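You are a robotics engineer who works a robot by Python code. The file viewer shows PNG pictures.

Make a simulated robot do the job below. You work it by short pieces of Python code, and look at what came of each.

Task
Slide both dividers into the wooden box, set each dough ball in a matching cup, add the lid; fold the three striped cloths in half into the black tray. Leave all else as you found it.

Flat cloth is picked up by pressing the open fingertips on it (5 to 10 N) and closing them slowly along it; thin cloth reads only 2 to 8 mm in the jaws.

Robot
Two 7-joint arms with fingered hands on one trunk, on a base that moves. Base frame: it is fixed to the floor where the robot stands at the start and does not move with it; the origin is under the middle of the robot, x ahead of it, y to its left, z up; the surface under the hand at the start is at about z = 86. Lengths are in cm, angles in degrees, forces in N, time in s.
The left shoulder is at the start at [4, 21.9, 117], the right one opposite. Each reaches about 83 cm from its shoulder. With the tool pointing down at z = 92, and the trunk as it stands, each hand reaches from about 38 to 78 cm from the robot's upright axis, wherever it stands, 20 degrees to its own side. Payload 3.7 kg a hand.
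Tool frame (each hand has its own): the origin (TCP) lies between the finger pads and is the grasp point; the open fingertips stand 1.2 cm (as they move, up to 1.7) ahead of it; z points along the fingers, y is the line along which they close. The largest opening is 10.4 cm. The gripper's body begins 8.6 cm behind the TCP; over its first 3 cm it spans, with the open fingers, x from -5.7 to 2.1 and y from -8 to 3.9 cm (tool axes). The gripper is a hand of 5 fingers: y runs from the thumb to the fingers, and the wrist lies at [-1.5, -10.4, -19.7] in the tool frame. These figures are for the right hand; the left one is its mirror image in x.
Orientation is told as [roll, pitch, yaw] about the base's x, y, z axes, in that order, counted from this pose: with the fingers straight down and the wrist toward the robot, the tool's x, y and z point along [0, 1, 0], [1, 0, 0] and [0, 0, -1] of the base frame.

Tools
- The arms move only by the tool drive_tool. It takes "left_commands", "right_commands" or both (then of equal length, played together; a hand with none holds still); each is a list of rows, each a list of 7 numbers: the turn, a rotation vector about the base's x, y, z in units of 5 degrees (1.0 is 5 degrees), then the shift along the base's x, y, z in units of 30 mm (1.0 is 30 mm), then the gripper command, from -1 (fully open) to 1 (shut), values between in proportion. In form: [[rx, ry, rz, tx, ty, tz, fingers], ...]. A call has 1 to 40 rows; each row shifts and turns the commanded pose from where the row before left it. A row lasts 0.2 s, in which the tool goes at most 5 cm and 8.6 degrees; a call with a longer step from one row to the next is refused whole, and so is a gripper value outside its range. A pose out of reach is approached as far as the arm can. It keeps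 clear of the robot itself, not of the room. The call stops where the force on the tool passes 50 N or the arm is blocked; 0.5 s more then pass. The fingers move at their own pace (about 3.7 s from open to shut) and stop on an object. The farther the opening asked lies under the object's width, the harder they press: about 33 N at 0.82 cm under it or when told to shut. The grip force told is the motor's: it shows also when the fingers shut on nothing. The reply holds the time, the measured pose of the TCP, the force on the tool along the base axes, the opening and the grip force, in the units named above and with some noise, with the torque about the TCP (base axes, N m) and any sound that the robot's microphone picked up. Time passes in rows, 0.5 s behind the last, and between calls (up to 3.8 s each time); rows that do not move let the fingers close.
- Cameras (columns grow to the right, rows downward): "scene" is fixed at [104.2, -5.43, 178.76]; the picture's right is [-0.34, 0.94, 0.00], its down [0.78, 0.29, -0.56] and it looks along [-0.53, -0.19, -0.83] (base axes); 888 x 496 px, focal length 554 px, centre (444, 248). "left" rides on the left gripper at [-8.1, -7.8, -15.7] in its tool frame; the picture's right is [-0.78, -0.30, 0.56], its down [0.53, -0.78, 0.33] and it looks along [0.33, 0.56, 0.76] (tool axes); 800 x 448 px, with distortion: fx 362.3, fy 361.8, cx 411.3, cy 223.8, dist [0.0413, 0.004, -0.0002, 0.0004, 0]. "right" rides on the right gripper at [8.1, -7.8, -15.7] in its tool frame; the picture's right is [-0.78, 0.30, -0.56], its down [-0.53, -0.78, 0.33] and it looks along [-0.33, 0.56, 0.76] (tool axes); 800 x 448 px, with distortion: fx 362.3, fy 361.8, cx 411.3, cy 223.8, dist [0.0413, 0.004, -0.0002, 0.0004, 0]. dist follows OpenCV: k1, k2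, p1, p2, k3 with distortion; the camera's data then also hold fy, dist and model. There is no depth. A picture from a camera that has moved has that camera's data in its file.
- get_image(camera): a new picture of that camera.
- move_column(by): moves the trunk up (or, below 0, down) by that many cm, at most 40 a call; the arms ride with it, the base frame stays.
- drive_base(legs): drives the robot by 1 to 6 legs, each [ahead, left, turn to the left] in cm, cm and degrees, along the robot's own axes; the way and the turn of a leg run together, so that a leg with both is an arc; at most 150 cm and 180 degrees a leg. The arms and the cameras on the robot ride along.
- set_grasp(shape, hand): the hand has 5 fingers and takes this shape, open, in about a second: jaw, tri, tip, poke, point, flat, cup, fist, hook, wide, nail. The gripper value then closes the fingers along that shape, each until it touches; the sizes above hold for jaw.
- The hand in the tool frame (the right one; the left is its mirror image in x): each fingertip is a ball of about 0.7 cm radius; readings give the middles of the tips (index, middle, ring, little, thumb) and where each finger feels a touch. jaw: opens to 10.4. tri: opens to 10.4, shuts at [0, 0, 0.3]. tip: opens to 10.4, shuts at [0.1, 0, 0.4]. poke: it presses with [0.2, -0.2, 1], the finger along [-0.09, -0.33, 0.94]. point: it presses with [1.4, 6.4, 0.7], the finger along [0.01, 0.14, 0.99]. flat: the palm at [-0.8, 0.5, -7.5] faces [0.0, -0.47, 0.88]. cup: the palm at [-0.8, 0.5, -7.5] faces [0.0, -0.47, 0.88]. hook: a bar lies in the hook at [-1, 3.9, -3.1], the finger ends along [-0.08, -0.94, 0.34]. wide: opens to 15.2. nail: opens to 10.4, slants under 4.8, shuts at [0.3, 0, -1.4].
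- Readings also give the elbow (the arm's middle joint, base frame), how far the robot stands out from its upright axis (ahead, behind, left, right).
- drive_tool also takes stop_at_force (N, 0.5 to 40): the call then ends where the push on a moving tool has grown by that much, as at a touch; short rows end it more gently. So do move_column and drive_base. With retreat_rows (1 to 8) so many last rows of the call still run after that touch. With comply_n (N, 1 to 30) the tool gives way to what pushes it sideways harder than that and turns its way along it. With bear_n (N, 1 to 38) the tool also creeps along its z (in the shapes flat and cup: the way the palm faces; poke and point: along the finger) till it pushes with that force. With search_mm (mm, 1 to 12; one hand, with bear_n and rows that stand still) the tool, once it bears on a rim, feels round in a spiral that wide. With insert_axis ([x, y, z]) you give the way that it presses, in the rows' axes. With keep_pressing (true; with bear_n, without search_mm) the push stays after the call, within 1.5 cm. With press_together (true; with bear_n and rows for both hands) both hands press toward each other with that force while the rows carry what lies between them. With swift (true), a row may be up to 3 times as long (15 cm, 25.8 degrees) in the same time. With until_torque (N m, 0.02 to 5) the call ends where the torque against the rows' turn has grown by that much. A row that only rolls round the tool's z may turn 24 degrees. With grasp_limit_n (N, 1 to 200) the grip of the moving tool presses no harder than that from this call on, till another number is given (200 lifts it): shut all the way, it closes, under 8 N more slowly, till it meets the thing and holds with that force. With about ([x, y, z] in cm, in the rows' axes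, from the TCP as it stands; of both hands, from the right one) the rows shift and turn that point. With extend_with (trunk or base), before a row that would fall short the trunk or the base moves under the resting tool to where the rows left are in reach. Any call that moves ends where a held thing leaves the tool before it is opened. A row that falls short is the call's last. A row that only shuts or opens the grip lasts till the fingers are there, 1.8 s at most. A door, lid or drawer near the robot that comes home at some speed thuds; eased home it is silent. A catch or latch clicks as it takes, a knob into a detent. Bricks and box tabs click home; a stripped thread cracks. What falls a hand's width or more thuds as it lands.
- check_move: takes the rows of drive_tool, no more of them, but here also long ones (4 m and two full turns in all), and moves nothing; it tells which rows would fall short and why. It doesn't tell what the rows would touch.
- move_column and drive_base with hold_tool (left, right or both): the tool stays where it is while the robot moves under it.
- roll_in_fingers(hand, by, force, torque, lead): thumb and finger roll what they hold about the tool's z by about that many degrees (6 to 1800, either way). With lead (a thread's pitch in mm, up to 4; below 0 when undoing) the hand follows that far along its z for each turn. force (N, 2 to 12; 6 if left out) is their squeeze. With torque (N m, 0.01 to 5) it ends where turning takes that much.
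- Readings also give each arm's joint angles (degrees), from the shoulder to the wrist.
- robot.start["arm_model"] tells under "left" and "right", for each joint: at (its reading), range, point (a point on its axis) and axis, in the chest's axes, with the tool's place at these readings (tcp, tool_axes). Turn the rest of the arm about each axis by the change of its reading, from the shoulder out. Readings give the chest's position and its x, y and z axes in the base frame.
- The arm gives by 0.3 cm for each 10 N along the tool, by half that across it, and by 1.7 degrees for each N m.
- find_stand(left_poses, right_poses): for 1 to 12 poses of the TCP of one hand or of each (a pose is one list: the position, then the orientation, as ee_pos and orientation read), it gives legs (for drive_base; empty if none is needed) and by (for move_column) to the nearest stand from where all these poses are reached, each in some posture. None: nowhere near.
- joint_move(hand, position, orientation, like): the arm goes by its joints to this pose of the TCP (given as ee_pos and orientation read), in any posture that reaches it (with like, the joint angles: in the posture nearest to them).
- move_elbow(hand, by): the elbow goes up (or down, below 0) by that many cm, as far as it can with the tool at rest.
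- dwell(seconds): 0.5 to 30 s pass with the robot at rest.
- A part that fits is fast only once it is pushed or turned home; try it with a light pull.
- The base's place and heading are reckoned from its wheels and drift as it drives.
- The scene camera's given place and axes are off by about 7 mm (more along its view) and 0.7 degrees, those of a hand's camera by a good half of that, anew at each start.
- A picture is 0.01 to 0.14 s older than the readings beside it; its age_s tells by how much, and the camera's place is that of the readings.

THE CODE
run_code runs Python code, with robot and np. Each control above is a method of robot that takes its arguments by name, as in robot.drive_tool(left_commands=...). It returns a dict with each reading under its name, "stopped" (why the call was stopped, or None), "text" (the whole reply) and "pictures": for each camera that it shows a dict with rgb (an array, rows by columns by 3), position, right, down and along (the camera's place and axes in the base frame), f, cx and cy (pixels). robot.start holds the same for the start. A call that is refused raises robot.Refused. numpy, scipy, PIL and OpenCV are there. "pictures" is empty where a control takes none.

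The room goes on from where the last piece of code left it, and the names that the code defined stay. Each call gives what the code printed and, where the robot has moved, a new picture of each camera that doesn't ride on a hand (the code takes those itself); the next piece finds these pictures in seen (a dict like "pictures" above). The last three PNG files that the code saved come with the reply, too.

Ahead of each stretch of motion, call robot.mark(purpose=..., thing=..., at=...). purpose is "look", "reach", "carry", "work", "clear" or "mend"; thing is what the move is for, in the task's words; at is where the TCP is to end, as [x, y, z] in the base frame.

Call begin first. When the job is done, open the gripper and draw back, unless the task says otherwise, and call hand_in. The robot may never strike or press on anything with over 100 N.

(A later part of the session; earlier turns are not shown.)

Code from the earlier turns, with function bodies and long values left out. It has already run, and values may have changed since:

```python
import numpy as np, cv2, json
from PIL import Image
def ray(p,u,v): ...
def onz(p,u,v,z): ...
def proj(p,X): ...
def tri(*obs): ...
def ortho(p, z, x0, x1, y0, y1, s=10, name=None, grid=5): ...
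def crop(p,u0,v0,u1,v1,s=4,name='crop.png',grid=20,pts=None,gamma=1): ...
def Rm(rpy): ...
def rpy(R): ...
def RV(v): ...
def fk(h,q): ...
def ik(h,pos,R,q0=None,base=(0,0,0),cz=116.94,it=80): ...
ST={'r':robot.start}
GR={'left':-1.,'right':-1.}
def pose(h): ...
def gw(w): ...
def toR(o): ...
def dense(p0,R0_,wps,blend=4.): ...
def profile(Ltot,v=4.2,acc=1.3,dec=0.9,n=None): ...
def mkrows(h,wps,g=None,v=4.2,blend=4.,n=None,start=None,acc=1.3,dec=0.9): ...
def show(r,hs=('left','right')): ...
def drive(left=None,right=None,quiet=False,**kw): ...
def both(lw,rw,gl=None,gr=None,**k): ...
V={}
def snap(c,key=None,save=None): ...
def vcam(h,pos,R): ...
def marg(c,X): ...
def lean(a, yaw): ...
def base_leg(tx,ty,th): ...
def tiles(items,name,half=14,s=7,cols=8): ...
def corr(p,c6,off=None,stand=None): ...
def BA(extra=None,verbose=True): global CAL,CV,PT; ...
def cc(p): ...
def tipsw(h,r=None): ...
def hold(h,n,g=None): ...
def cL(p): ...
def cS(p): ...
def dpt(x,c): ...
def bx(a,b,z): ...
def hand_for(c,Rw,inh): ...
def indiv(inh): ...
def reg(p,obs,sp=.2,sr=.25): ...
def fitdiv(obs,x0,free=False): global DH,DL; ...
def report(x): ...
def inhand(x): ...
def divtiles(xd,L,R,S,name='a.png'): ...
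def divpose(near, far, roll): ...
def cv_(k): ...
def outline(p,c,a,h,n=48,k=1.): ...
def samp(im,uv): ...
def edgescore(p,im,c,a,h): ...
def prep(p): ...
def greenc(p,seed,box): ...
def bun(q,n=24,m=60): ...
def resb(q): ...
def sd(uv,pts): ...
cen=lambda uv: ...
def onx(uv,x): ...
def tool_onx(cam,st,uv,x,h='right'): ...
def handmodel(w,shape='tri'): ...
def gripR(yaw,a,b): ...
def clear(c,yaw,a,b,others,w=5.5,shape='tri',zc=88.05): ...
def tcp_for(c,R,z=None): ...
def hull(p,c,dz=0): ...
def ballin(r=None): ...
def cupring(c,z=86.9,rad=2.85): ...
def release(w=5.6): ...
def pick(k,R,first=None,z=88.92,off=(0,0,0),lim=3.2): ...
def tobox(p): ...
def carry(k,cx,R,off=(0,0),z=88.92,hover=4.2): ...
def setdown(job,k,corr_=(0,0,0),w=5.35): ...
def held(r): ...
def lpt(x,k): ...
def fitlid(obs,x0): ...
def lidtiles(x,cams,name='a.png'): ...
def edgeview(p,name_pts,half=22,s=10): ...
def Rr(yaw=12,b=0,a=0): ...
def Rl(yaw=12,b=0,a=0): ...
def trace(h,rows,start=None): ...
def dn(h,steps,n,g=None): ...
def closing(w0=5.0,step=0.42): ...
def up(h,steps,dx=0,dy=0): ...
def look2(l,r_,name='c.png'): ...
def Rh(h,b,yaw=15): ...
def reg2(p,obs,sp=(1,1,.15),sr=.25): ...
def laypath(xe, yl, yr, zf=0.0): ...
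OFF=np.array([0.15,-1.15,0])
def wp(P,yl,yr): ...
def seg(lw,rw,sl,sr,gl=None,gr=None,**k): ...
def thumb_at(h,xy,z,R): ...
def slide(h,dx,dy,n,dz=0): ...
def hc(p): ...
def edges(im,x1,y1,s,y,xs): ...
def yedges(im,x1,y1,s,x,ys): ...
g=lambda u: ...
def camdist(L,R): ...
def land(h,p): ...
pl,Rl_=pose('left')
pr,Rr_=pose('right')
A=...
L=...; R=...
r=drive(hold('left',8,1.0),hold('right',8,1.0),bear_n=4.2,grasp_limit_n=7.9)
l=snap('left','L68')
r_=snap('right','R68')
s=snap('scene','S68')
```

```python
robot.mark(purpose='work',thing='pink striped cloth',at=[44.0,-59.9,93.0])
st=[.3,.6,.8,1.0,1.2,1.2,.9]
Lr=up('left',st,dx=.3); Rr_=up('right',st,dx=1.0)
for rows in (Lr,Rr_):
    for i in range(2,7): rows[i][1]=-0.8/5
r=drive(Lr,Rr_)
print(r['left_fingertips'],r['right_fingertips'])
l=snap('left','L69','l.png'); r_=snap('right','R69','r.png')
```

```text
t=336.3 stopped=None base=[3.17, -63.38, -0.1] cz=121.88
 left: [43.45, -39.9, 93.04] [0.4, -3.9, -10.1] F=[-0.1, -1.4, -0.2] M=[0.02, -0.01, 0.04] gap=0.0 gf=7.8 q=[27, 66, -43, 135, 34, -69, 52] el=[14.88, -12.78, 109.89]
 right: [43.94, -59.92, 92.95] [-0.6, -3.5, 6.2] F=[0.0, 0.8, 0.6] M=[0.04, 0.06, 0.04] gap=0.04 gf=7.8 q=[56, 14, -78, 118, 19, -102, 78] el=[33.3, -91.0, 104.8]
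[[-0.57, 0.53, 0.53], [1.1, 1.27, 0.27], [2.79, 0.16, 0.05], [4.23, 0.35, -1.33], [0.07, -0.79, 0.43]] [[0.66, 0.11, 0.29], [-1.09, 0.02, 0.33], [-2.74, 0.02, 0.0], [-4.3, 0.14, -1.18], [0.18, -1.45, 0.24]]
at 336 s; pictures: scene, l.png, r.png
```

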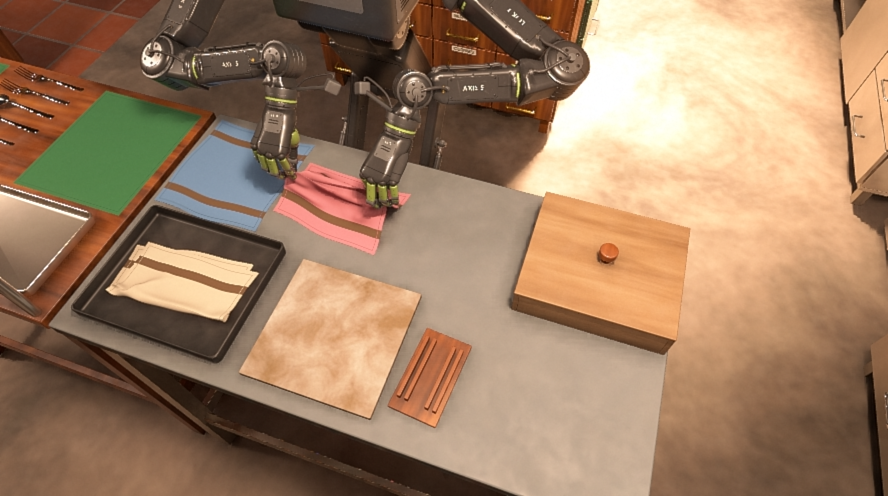

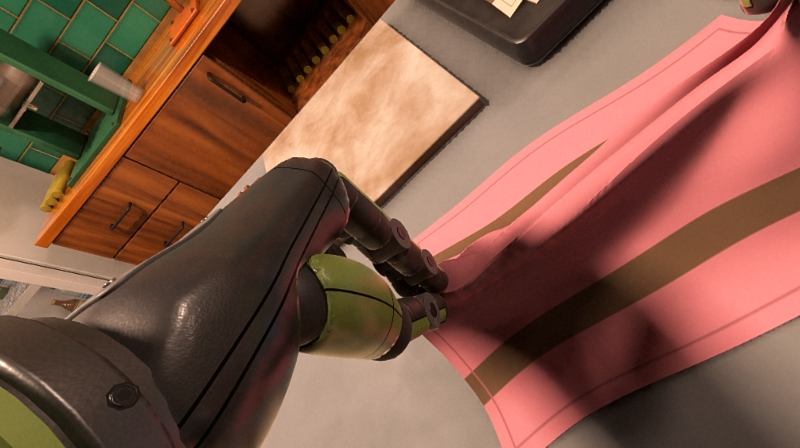

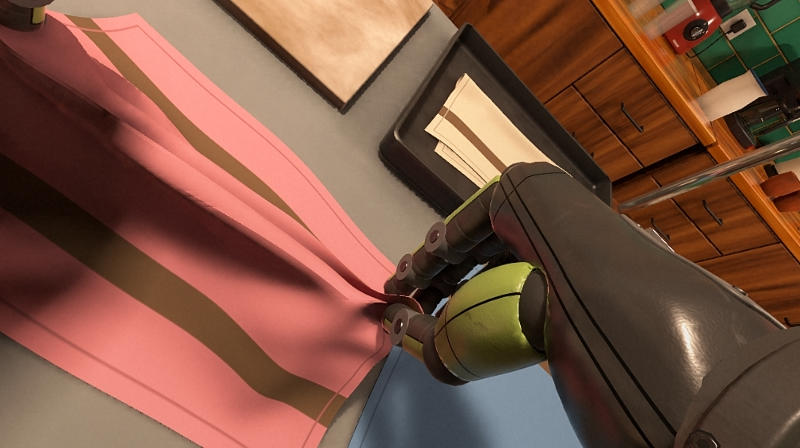

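```python
robot.mark(purpose='carry',thing='pink striped cloth',at=[62,-79.5,104])
lw=[([45.3,-40.2,101.5],Rh('left',-10,10.5)),([50,-47,104.3],Rh('left',-14,10.5)),([62,-60.2,104.3],Rh('left',-16,10.5))]
rw=[([45.4,-59.6,101.5],Rh('right',-10,8)),([50,-66.3,104.3],Rh('right',-14,9)),([62,-79.5,104.3],Rh('right',-16,9))]
L,R=both(lw,rw,v=2.4,acc=.5,dec=.35,blend=3)
print(len(L),robot.check_move(left_commands=L,right_commands=R)['text'][:60]); camdist(L[:8],R[:8])
r=drive(L,R)
print(r['left_fingertips'],r['right_fingertips'])
l=snap('left','L70','l.png'); r_=snap('right','R70','r.png'); s=snap('scene','S70')
crop(s,110,150,300,300,6,'c.png',10);
```

```text
21 every row is in reach
left fingertips at the last pose, as n
[ 43.5 -39.9  93.4] [  0.  -4. -10.] [ 44.  -59.9  93.3] [-1. -4.  6.] cam 6.3
[ 43.7 -39.9  94.2] [  1.  -5. -10.] [ 44.1 -59.9  94.1] [-1. -4.  6.] cam 6.2
[ 44.  -40.   95.4] [  1.  -6. -10.] [ 44.3 -59.8  95.3] [-1. -5.  7.] cam 6.2
[ 44.3 -40.   97.1] [  1.  -7. -10.] [ 44.6 -59.8  97. ] [-1. -7.  7.] cam 6.1
[ 44.8 -40.2  99.3] [  1.  -8. -10.] [ 45.  -59.7  99.2] [-1. -8.  8.] cam 6.0
[ 45.5 -40.8 101. ] [  2. -10. -11.] [ 45.7 -60.2 101. ] [ -1. -10.   8.] cam 6.0
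[ 46.5 -42.  102.2] [  2. -11. -11.] [ 46.6 -61.4 102.2] [ -2. -11.   8.] cam 5.9
[ 47.8 -43.8 103. ] [  2. -12. -11.] [ 47.8 -63.1 103. ] [ -2. -12.   9.] cam 6.0
t=341.5 stopped=None base=[3.17, -63.38, -0.1] cz=121.89
 left: [61.95, -60.17, 104.3] [3.5, -15.7, -10.8] F=[-0.1, 0.0, 0.3] M=[0.01, 0.04, 0.01] gap=0.0 gf=7.6 q=[61, 18, -55, 100, 20, -85, 47] el=[34.69, -33.12, 108.2]
 right: [62.05, -79.46, 104.24] [-2.1, -15.9, 9.1] F=[0.1, -0.1, 0.7] M=[0.01, 0.1, 0.05] gap=0.04 gf=7.9 q=[65, 43, -60, 108, 35, -72, 49] el=[29.89, -105.41, 112.7]
[[-0.57, 0.53, 0.53], [1.1, 1.27, 0.27], [2.79, 0.16, 0.05], [4.23, 0.35, -1.33], [0.07, -0.79, 0.43]] [[0.66, 0.11, 0.29], [-1.09, 0.02, 0.33], [-2.74, 0.02, 0.0], [-4.3, 0.14, -1.18], [0.18, -1.45, 0.24]]
at 342 s; pictures: scene, l.png, r.png, c.png
```

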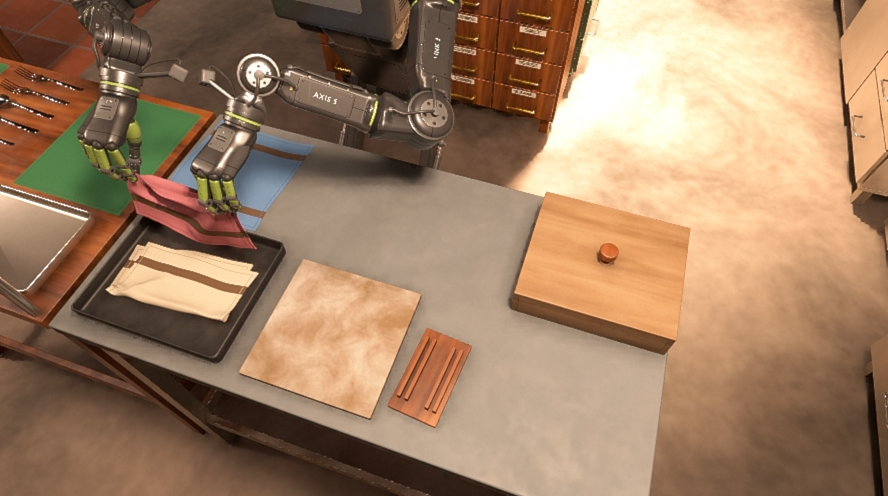

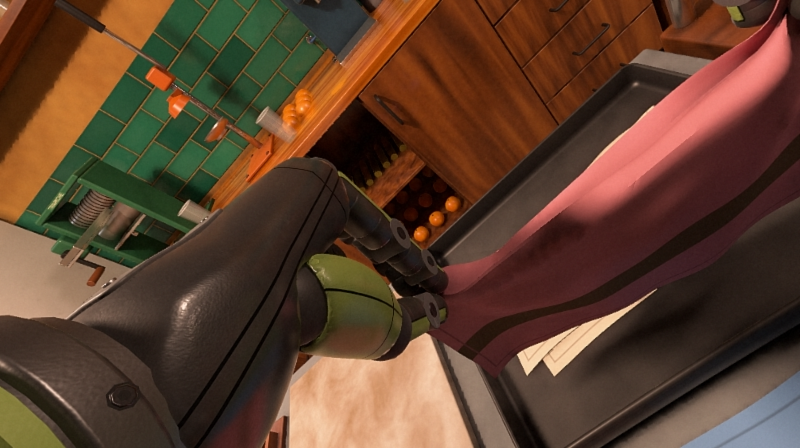

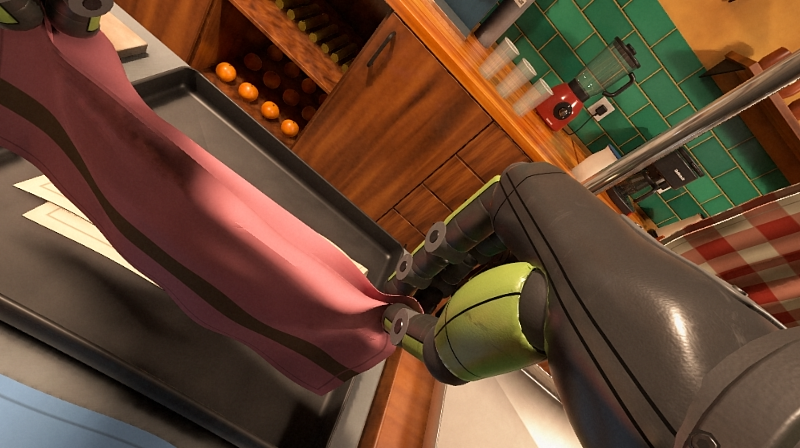

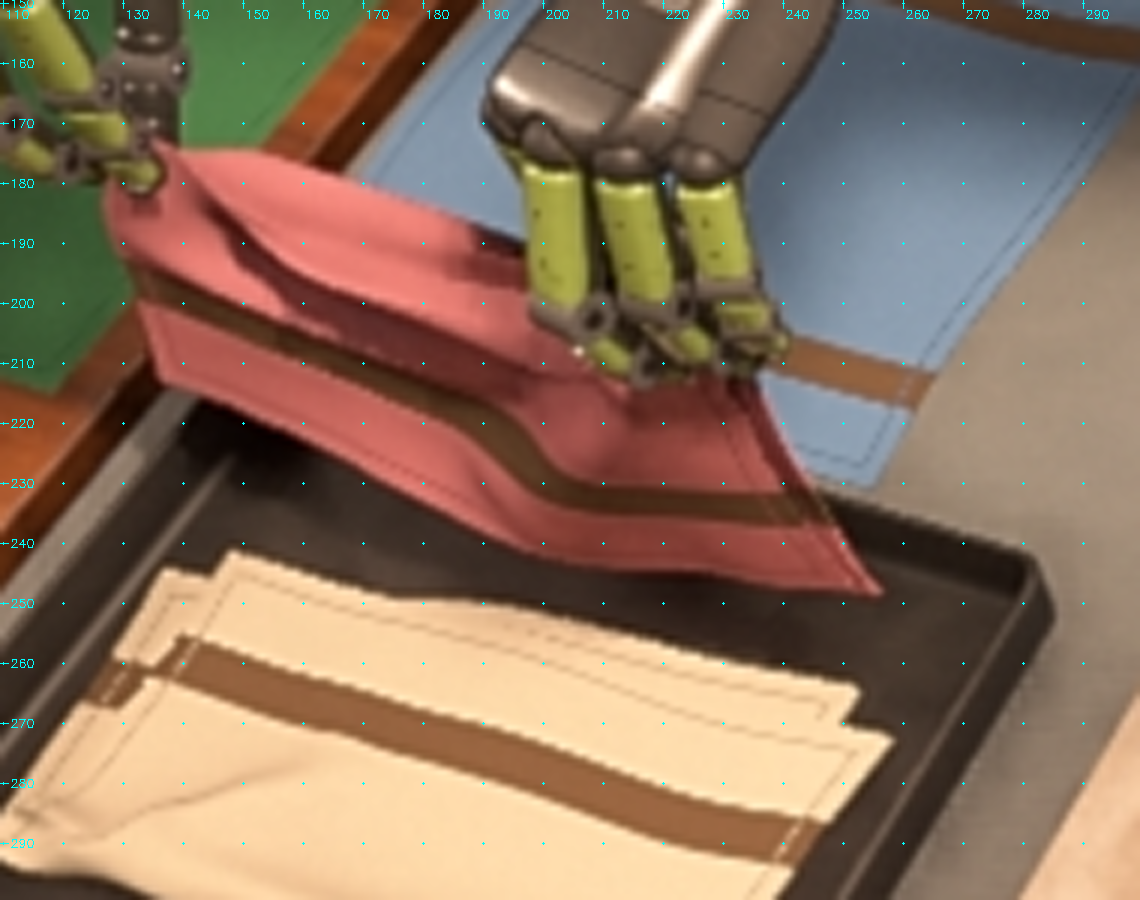

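```python
Lc=hc(V['L70']); Rc=hc(V['R70']); S=cS(V['S70'])
a=crop(V['L70'],420,290,580,400,6,'c.png',10,gamma=.55); b=crop(V['R70'],270,300,430,410,6,'c.png',10,gamma=.55)
Image.fromarray(np.hstack([a,b])).save('c.png')
print('left',tri((Lc,497,377),(S,256.3,248.3)),pose('left')[0]+OFF)
print('right',tri((Rc,322,395),(S,136,213)),pose('right')[0]+OFF)
for x in (59,60,61,62,63):
    def onx(p,u,v,x):
        o,d=ray(p,u,v); return (o+d*(x-o[0])/d[0]).round(1)
    print(x,'nearL',onx(Lc,497,377,x),'farL',onx(S,256.3,248.3,x),'nearR',onx(Rc,322,395,x),'farR',onx(S,136,213,x))
```

```text
left (array([ 62.48, -58.27,  92.05]), [0.06, 0.06]) [ 62.1  -61.32 104.3 ]
right (array([ 62.4 , -84.71,  90.78]), [1.17, 1.17]) [ 62.2  -80.61 104.24]
59 nearL [ 59.  -60.8  98.5] farL [ 59.  -62.5  85. ] nearR [ 59.  -81.5  96.3] farR [ 59.  -93.1  83.2]
60 nearL [ 60.  -60.1  96.7] farL [ 60.  -61.3  87. ] nearR [ 60.  -82.3  94.2] farR [ 60.  -91.1  85.3]
61 nearL [ 61.  -59.4  94.9] farL [ 61.  -60.   89.1] nearR [ 61.  -83.1  92.1] farR [ 61.  -89.2  87.4]
62 nearL [ 62.  -58.7  93. ] farL [ 62.  -58.8  91.1] nearR [ 62.  -83.9  90. ] farR [ 62.  -87.3  89.5]
63 nearL [ 63.  -58.   91.2] farL [ 63.  -57.5  93.2] nearR [ 63.  -84.7  87.9] farR [ 63.  -85.4  91.6]
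at 342 s; pictures: c.png
```

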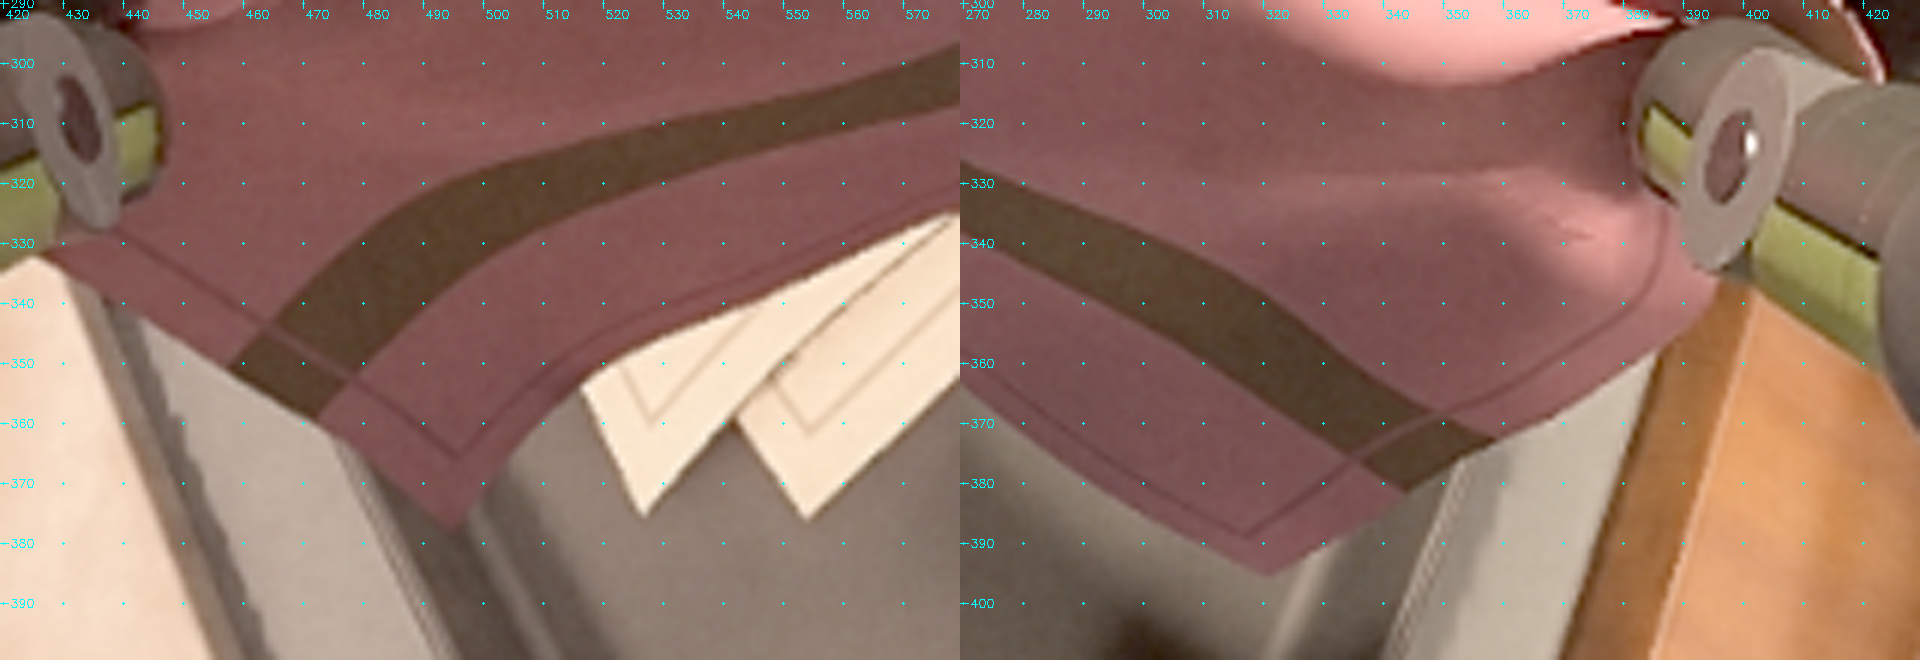

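```python
def wp2(P,yl,yr,yawl,yawr): return [[(np.array([x,y,z])-OFF,Rh(h,b,yw)) for x,z,b in P] for h,y,yw in(('left',yl,yawl),('right',yr,yawr))]
lw,rw=wp2([(62.5,100.2,-16),(64,98.4,-16),(66.6,96.6,-16),(70.3,93.6,-16),(74,90.6,-17),(76.2,89.6,-18)],-61.3,-80.7,10.5,9)
L,R=both(lw,rw,v=1.35,acc=.5,dec=.3,blend=2.5)
print(len(L),robot.check_move(left_commands=L,right_commands=R)['text'][:60])
robot.mark(purpose='carry',thing='pink striped cloth',at=[float(x) for x in rw[-1][0].round(1)])
r=drive(L,R)
l=snap('left','L71','l.png'); r_=snap('right','R71','r.png'); s=snap('scene','S71')
ortho(cS(s),86.5,55,87,-90,-52,20,'o.png',5);
```

```text
20 every row is in reach
left fingertips at the last pose, as n
t=346.1 stopped=None base=[3.17, -63.38, -0.1] cz=121.85
 left: [76.14, -60.16, 89.55] [3.3, -17.5, -11.4] F=[-0.1, -0.2, 0.2] M=[0.01, 0.03, 0.03] gap=0.0 gf=8.0 q=[61, 4, -59, 47, 16, -43, 39] el=[35.49, -40.9, 107.31]
 right: [76.07, -79.59, 89.56] [-3.1, -17.8, 9.6] F=[0.3, 0.0, 0.9] M=[-0.02, 0.13, 0.03] gap=0.04 gf=7.6 q=[62, 24, -67, 58, 30, -38, 38] el=[34.01, -95.99, 108.7]
at 346 s; pictures: scene, l.png, r.png, o.png
```

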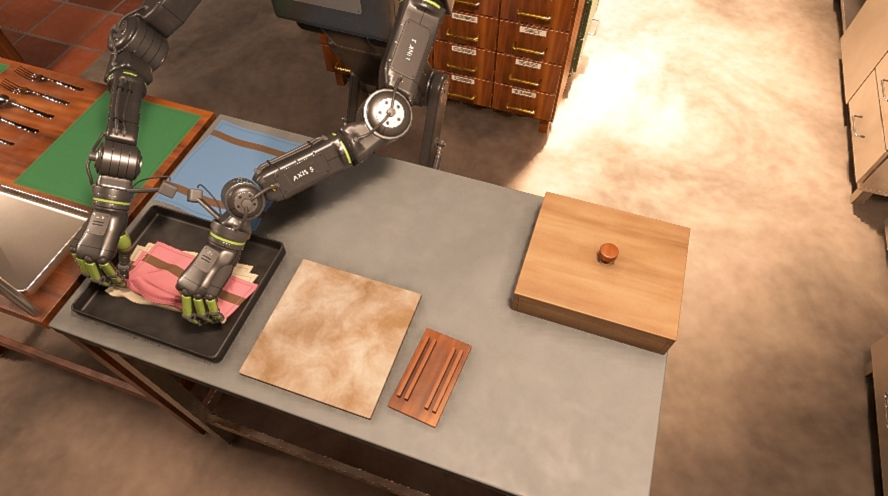

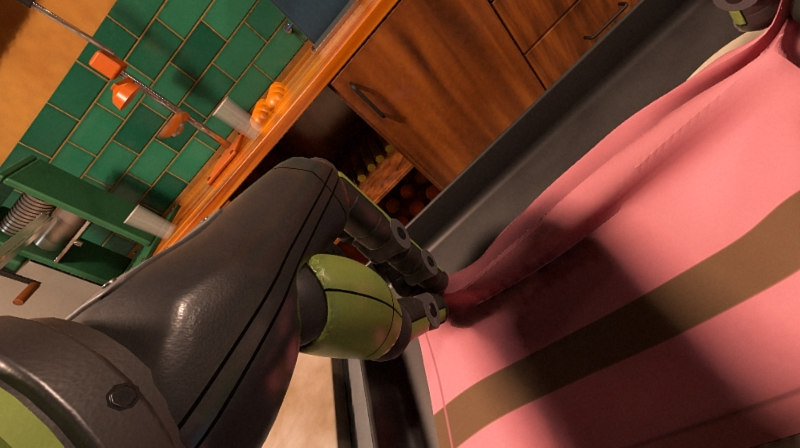

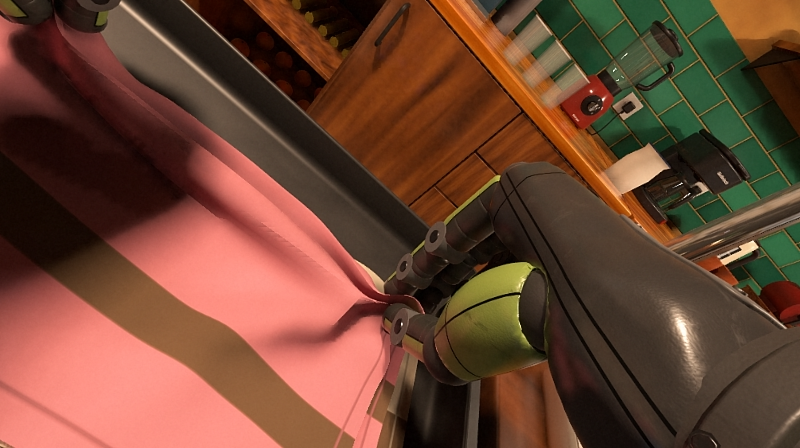

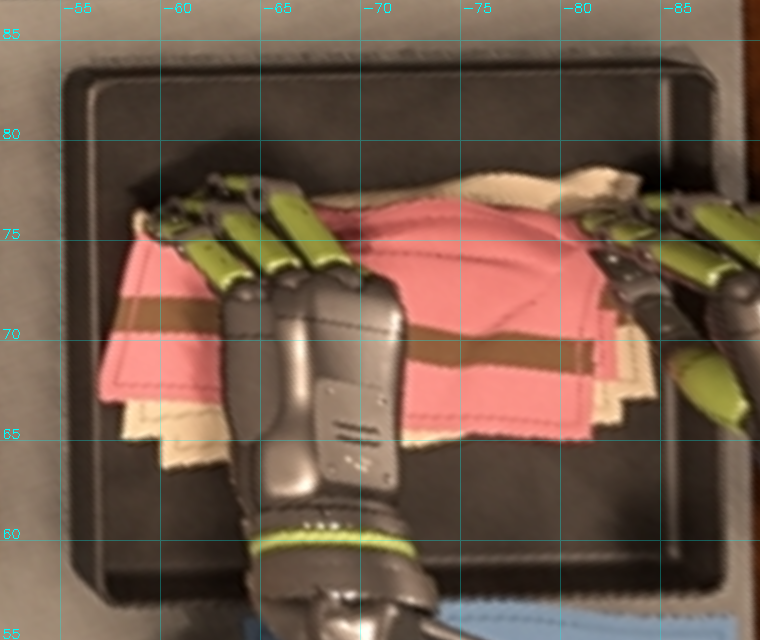

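```python
lw,rw=wp2([(77,95.5,-23),(79,100.8,-29)],-61.7,-81.1,10.5,9)
L1,R1=seg(lw,rw,None,None,v=2.2,acc=.7,dec=.5)
lw2,rw2=wp2([(78.3,99.1,-28),(76.2,97.3,-26),(73,94.2,-22),(69.2,91.0,-17),(66.3,89.9,-13)],-62.0,-81.4,10.5,9)
lw2=[(p,Rh('left',b,10.5)) for (p,_),b in zip(lw2,(-28,-27,-25,-22,-19))]
L2,R2=seg(lw2,rw2,lw[-1],rw[-1],v=1.3,acc=.4,dec=.3,blend=2.5)
L,R=L1+L2,R1+R2
t=robot.check_move(left_commands=L,right_commands=R)['text']; print(len(L),t[:200])
if t.startswith('every'):
    robot.mark(purpose='mend',thing='pink striped cloth',at=[float(x) for x in rw2[-1][0].round(1)])
    r=drive(L,R)
    l=snap('left','L72','l.png'); r_=snap('right','R72','r.png'); s=snap('scene','S72')
    ortho(cS(s),86.6,55,87,-90,-52,20,'o.png',5);
```

```text
26 every row is in reach
left fingertips at the last pose, as now bent (base frame): [[66.7, -61.5, 89.6], [67.5, -60.0, 90.1], [66.8, -58.2, 90.2], [66.7, -56.8, 91.5], [65.5, -60.6, 89.3]]
right finger
t=351.6 stopped=None base=[3.17, -63.38, -0.1] cz=121.94
 left: [66.15, -60.76, 89.9] [3.6, -19.1, -10.8] F=[0.0, 0.3, 0.1] M=[-0.03, 0.02, -0.04] gap=0.0 gf=7.8 q=[50, 15, -61, 83, 5, -61, 52] el=[31.5, -34.6, 102.61]
 right: [66.08, -80.23, 89.9] [-2.1, -13.0, 9.0] F=[0.2, 0.0, 0.4] M=[0.02, 0.06, 0.04] gap=0.04 gf=8.0 q=[55, 37, -66, 88, 26, -53, 48] el=[29.53, -102.68, 107.6]
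at 352 s; pictures: scene, l.png, r.png, o.png
```

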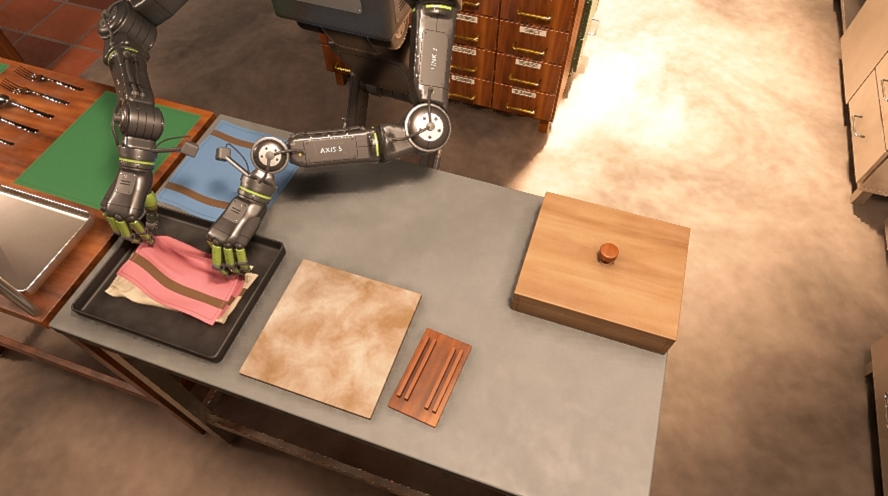

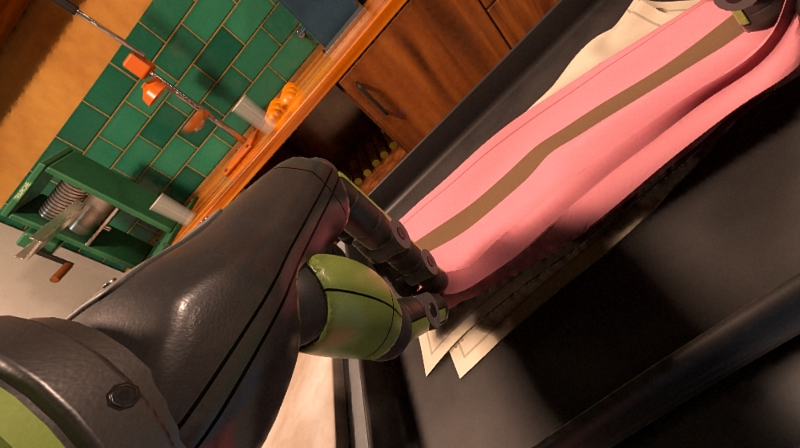

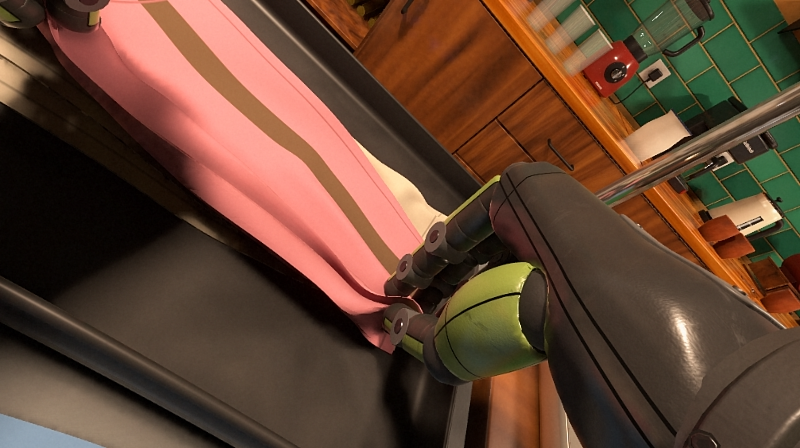

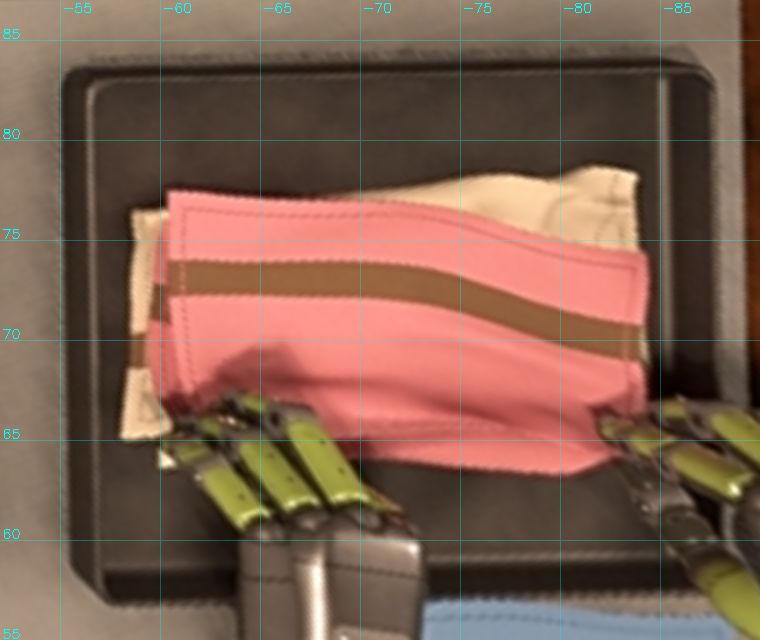

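```python
robot.mark(purpose='clear',thing='pink striped cloth',at=[60,-81,95])
r=drive(hold('left',2,gw(3.2)),hold('right',2,gw(3.2)))
l=snap('left','L73'); r_=snap('right','R73'); look2(l,r_)
s=snap('scene','S73'); ortho(cS(s),86.6,55,87,-90,-52,20,'o.png',5);
```

```text
t=353.0 stopped=None base=[3.17, -63.38, -0.1] cz=121.94
 left: [66.16, -60.77, 89.93] [3.6, -19.2, -10.8] F=[0.0, 0.3, -0.2] M=[-0.03, -0.01, -0.03] gap=3.13 gf=0.2 q=[50, 15, -61, 83, 5, -61, 52] el=[31.5, -34.6, 102.61]
 right: [66.09, -80.23, 89.93] [-2.1, -13.0, 9.0] F=[0.1, -0.1, 0.6] M=[0.0, 0.07, 0.03] gap=3.12 gf=0.1 q=[55, 37, -66, 88, 26, -53, 48] el=[29.53, -102.68, 107.6]
 left_mean force: [-0.01, 0.18, 0.03]
 right_mean force: [0.32, 0.01, 0.63]
at 353 s; pictures: scene, c.png, o.png
```

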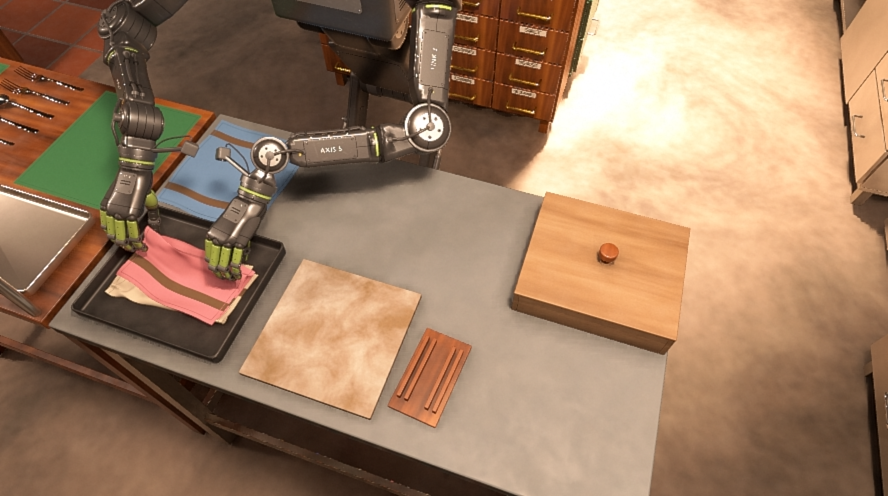

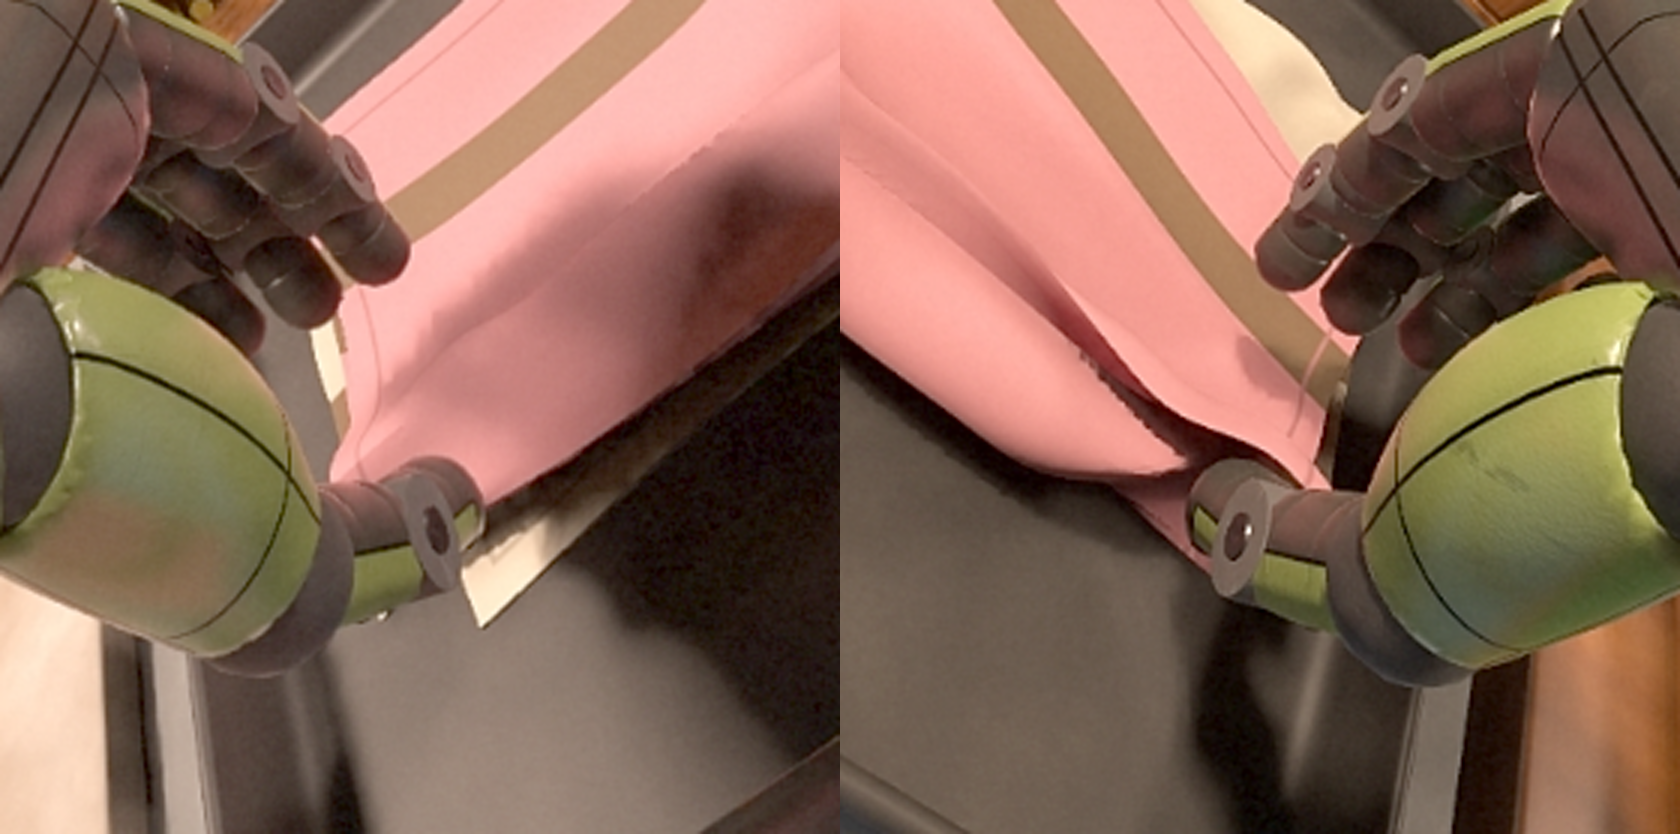

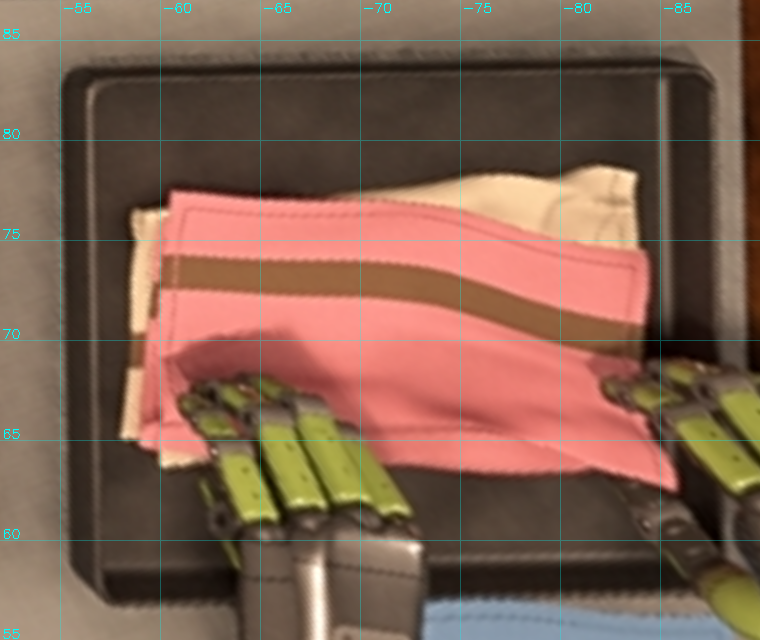

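```python
crop(V['R54'],400,380,520,448,8,'c.png',10); crop(V['S39'],90,90,240,230,6,'c2.png',10)
Rc=hc(V['R54']); S=cS(V['S39'])
print(tri((Rc,449,439),(S,119,215)))
RLb=Rh('left',0.1,10); RRb=Rh('right',0.2,6)
pL=np.array([42.8,-67.2,88.4])-OFF; pR=np.array([42.65,-87.35,88.4])-OFF
pl,Rl_=pose('left'); pr,Rr_=pose('right')
lw=[(pl+[-2.2,0,1.0],None),(pl+[-6,-1,4.3],Rh('left',-14,10.5)),(pL+[3,0.8,4.5],Rh('left',-2,10)),(pL,RLb)]
rw=[(pr+[-2.8,0,0.6],None),(pr+[-6,-1.2,4.3],Rh('right',-11,8.5)),(pR+[3,0.8,4.5],Rh('right',-2,6.5)),(pR,RRb)]
g=lambda u: gw(3.2) if u<0.25 else gw(4.8)
L,R=both(lw,rw,gl=g,gr=g,v=2.8,acc=.7,blend=2.5)
print(len(L),robot.check_move(left_commands=L,right_commands=R)['text']); camdist(L,R)
```

```text
(array([ 61.5 , -94.72,  85.04]), [0.19, 0.19])
14 every row is in reach
left fingertips at the last pose, as now bent (base frame): [[44.8, -67.1, 88.0], [45.1, -65.5, 88.0], [45.4, -63.9, 88.4], [45.8, -62.3, 89.6], [40.3, -65.7, 88.2]]
right fingertips at the last pose, as now bent (base frame): [[44.8, -85.4, 88.0], [45.0, -87.1, 88.0], [45.2, -88.8, 88.4], [45.6, -90.2, 89.6], [40.2, -86.5, 88.1]]
[ 65.7 -60.8  90.1] [  4. -19. -11.] [ 65.6 -80.2  90. ] [ -2. -13.   9.] cam 6.4
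[ 64.7 -60.8  90.6] [  4. -19. -11.] [ 64.5 -80.2  90.3] [ -2. -13.   9.] cam 6.3
[ 63.3 -61.   91.5] [  3. -18. -11.] [ 63.  -80.4  91. ] [ -2. -13.   9.] cam 6.2
[ 61.5 -61.4  93. ] [  3. -16. -11.] [ 61.4 -80.9  92.7] [ -2. -12.   9.] cam 6.2
[ 59.3 -62.   93.9] [  2. -13. -11.] [ 59.4 -81.6  93.9] [ -2. -10.   9.] cam 6.3
[ 56.9 -62.6  93.9] [  2. -11. -11.] [ 57.  -82.3  93.9] [-1. -9.  8.] cam 6.3
[ 54.3 -63.2  93.7] [  2.  -9. -10.] [ 54.4 -83.   93.7] [-1. -7.  8.] cam 6.3
[ 51.8 -63.8  93.5] [  1.  -7. -10.] [ 51.8 -83.7  93.5] [-1. -6.  7.] cam 6.3
[ 49.3 -64.4  93.2] [  1.  -5. -10.] [ 49.3 -84.4  93.2] [-1. -4.  7.] cam 6.3
[ 46.8 -65.   92.9] [  1.  -3. -10.] [ 46.8 -85.   92.9] [-0. -3.  7.] cam 6.3
[ 44.9 -65.5  91.6] [  0.  -1. -10.] [ 44.8 -85.6  91.7] [-0. -1.  6.] cam 6.3
[ 43.7 -65.8  89.9] [  0.  -1. -10.] [ 43.5 -85.9  89.9] [-0. -1.  6.] cam 6.3
[ 42.9 -66.   88.8] [  0.  -0. -10.] [ 42.8 -86.1  88.8] [-0. -0.  6.] cam 6.3
[ 42.6 -66.   88.4] [ -0.   0. -10.] [ 42.5 -86.2  88.4] [0. 0. 6.] cam 6.3
at 353 s; pictures: scene, c.png, c2.png
```

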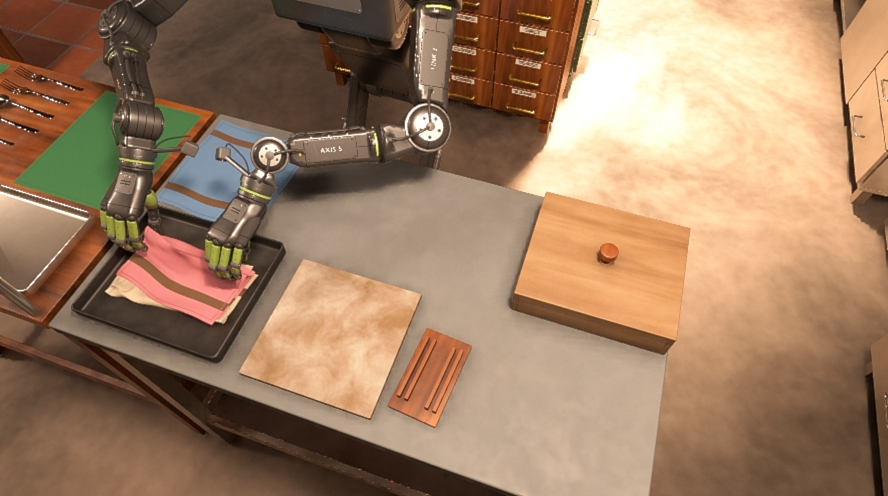

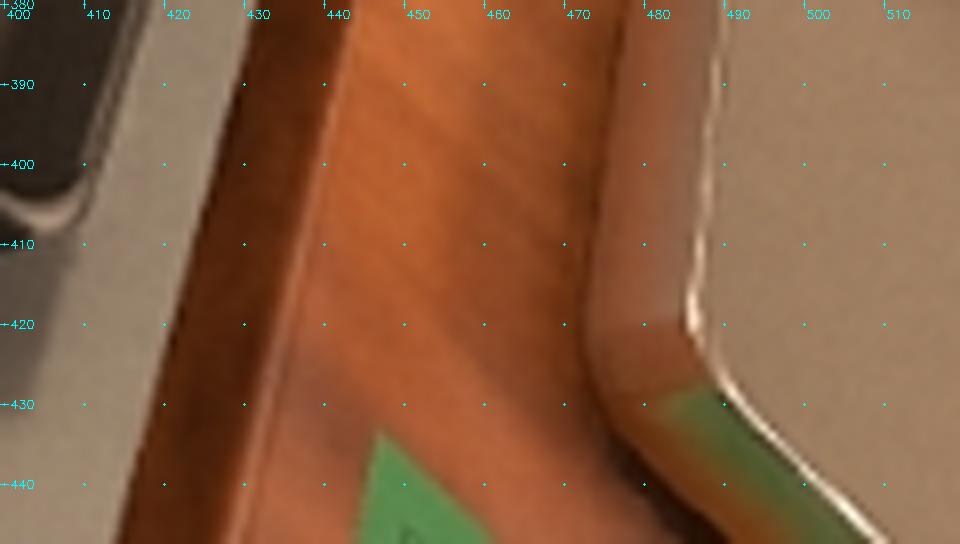

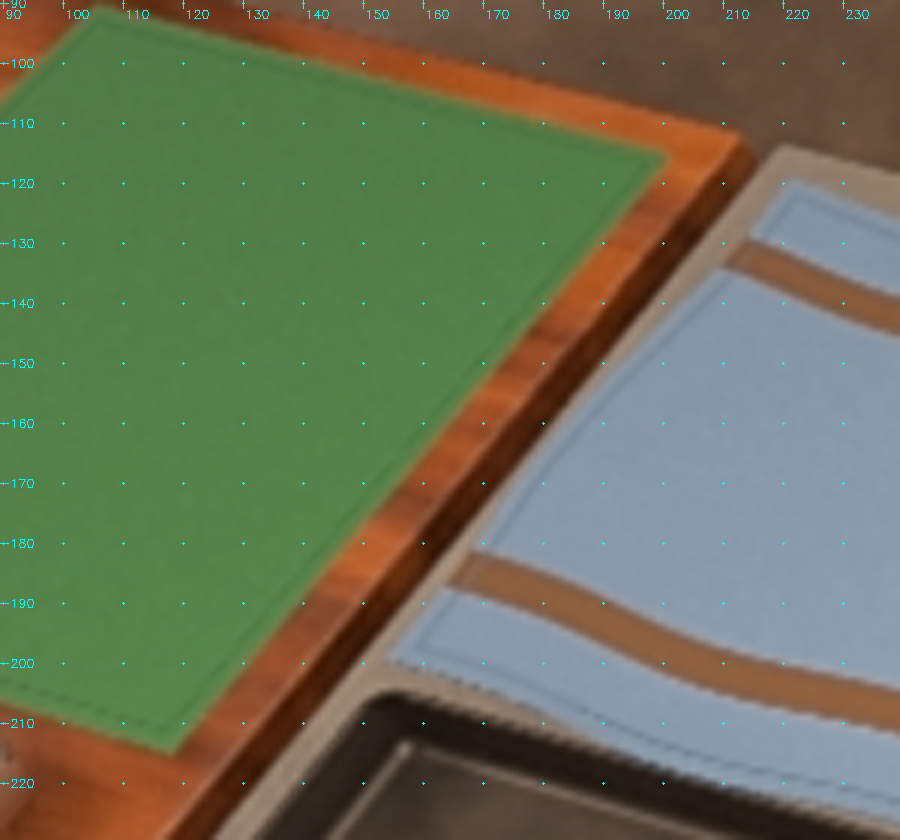

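```python
robot.mark(purpose='reach',thing='blue striped cloth',at=[float(x) for x in pR.round(1)])
r=drive(L,R)
l=snap('left','L74'); r_=snap('right','R74')
Image.fromarray(np.hstack([land('left',l),land('right',r_)])).save('o.png')
s=snap('scene','S74'); ortho(cS(s),86.6,55,87,-90,-52,24,'o2.png',5);
crop(r_,420,0,800,220,3,'c.png',0);
```

```text
t=356.2 stopped=None base=[3.17, -63.38, -0.1] cz=121.89
 left: [42.6, -66.14, 88.4] [0.0, 0.4, -9.9] F=[-0.2, 0.2, 0.0] M=[-0.03, -0.01, 0.0] gap=4.65 gf=0.0 q=[38, 13, -67, 116, 9, -99, 62] el=[27.21, -35.8, 97.8]
 right: [42.5, -86.2, 88.43] [0.2, 0.1, 6.3] F=[0.1, -0.2, 0.6] M=[0.03, 0.04, 0.04] gap=4.65 gf=0.0 q=[40, 67, -66, 132, 29, -66, 64] el=[16.9, -113.61, 111.68]
left -70.1 [32.58 35.22 50.12 51.92] mid 42.46
left -72.1 [33.33 35.12 50.22 52.08] mid 42.69
left -74.1 [33.28 35.12 50.38 52.28] mid 42.76
right -82.2 [32.98 35.02 50.12 51.88] mid 42.5
right -80.2 [32.22 35.17 50.42 52.22] mid 42.51
right -78.2 [33.22 35.12 50.62 52.42] mid 42.84
at 356 s; pictures: scene, o.png, o2.png, c.png
```

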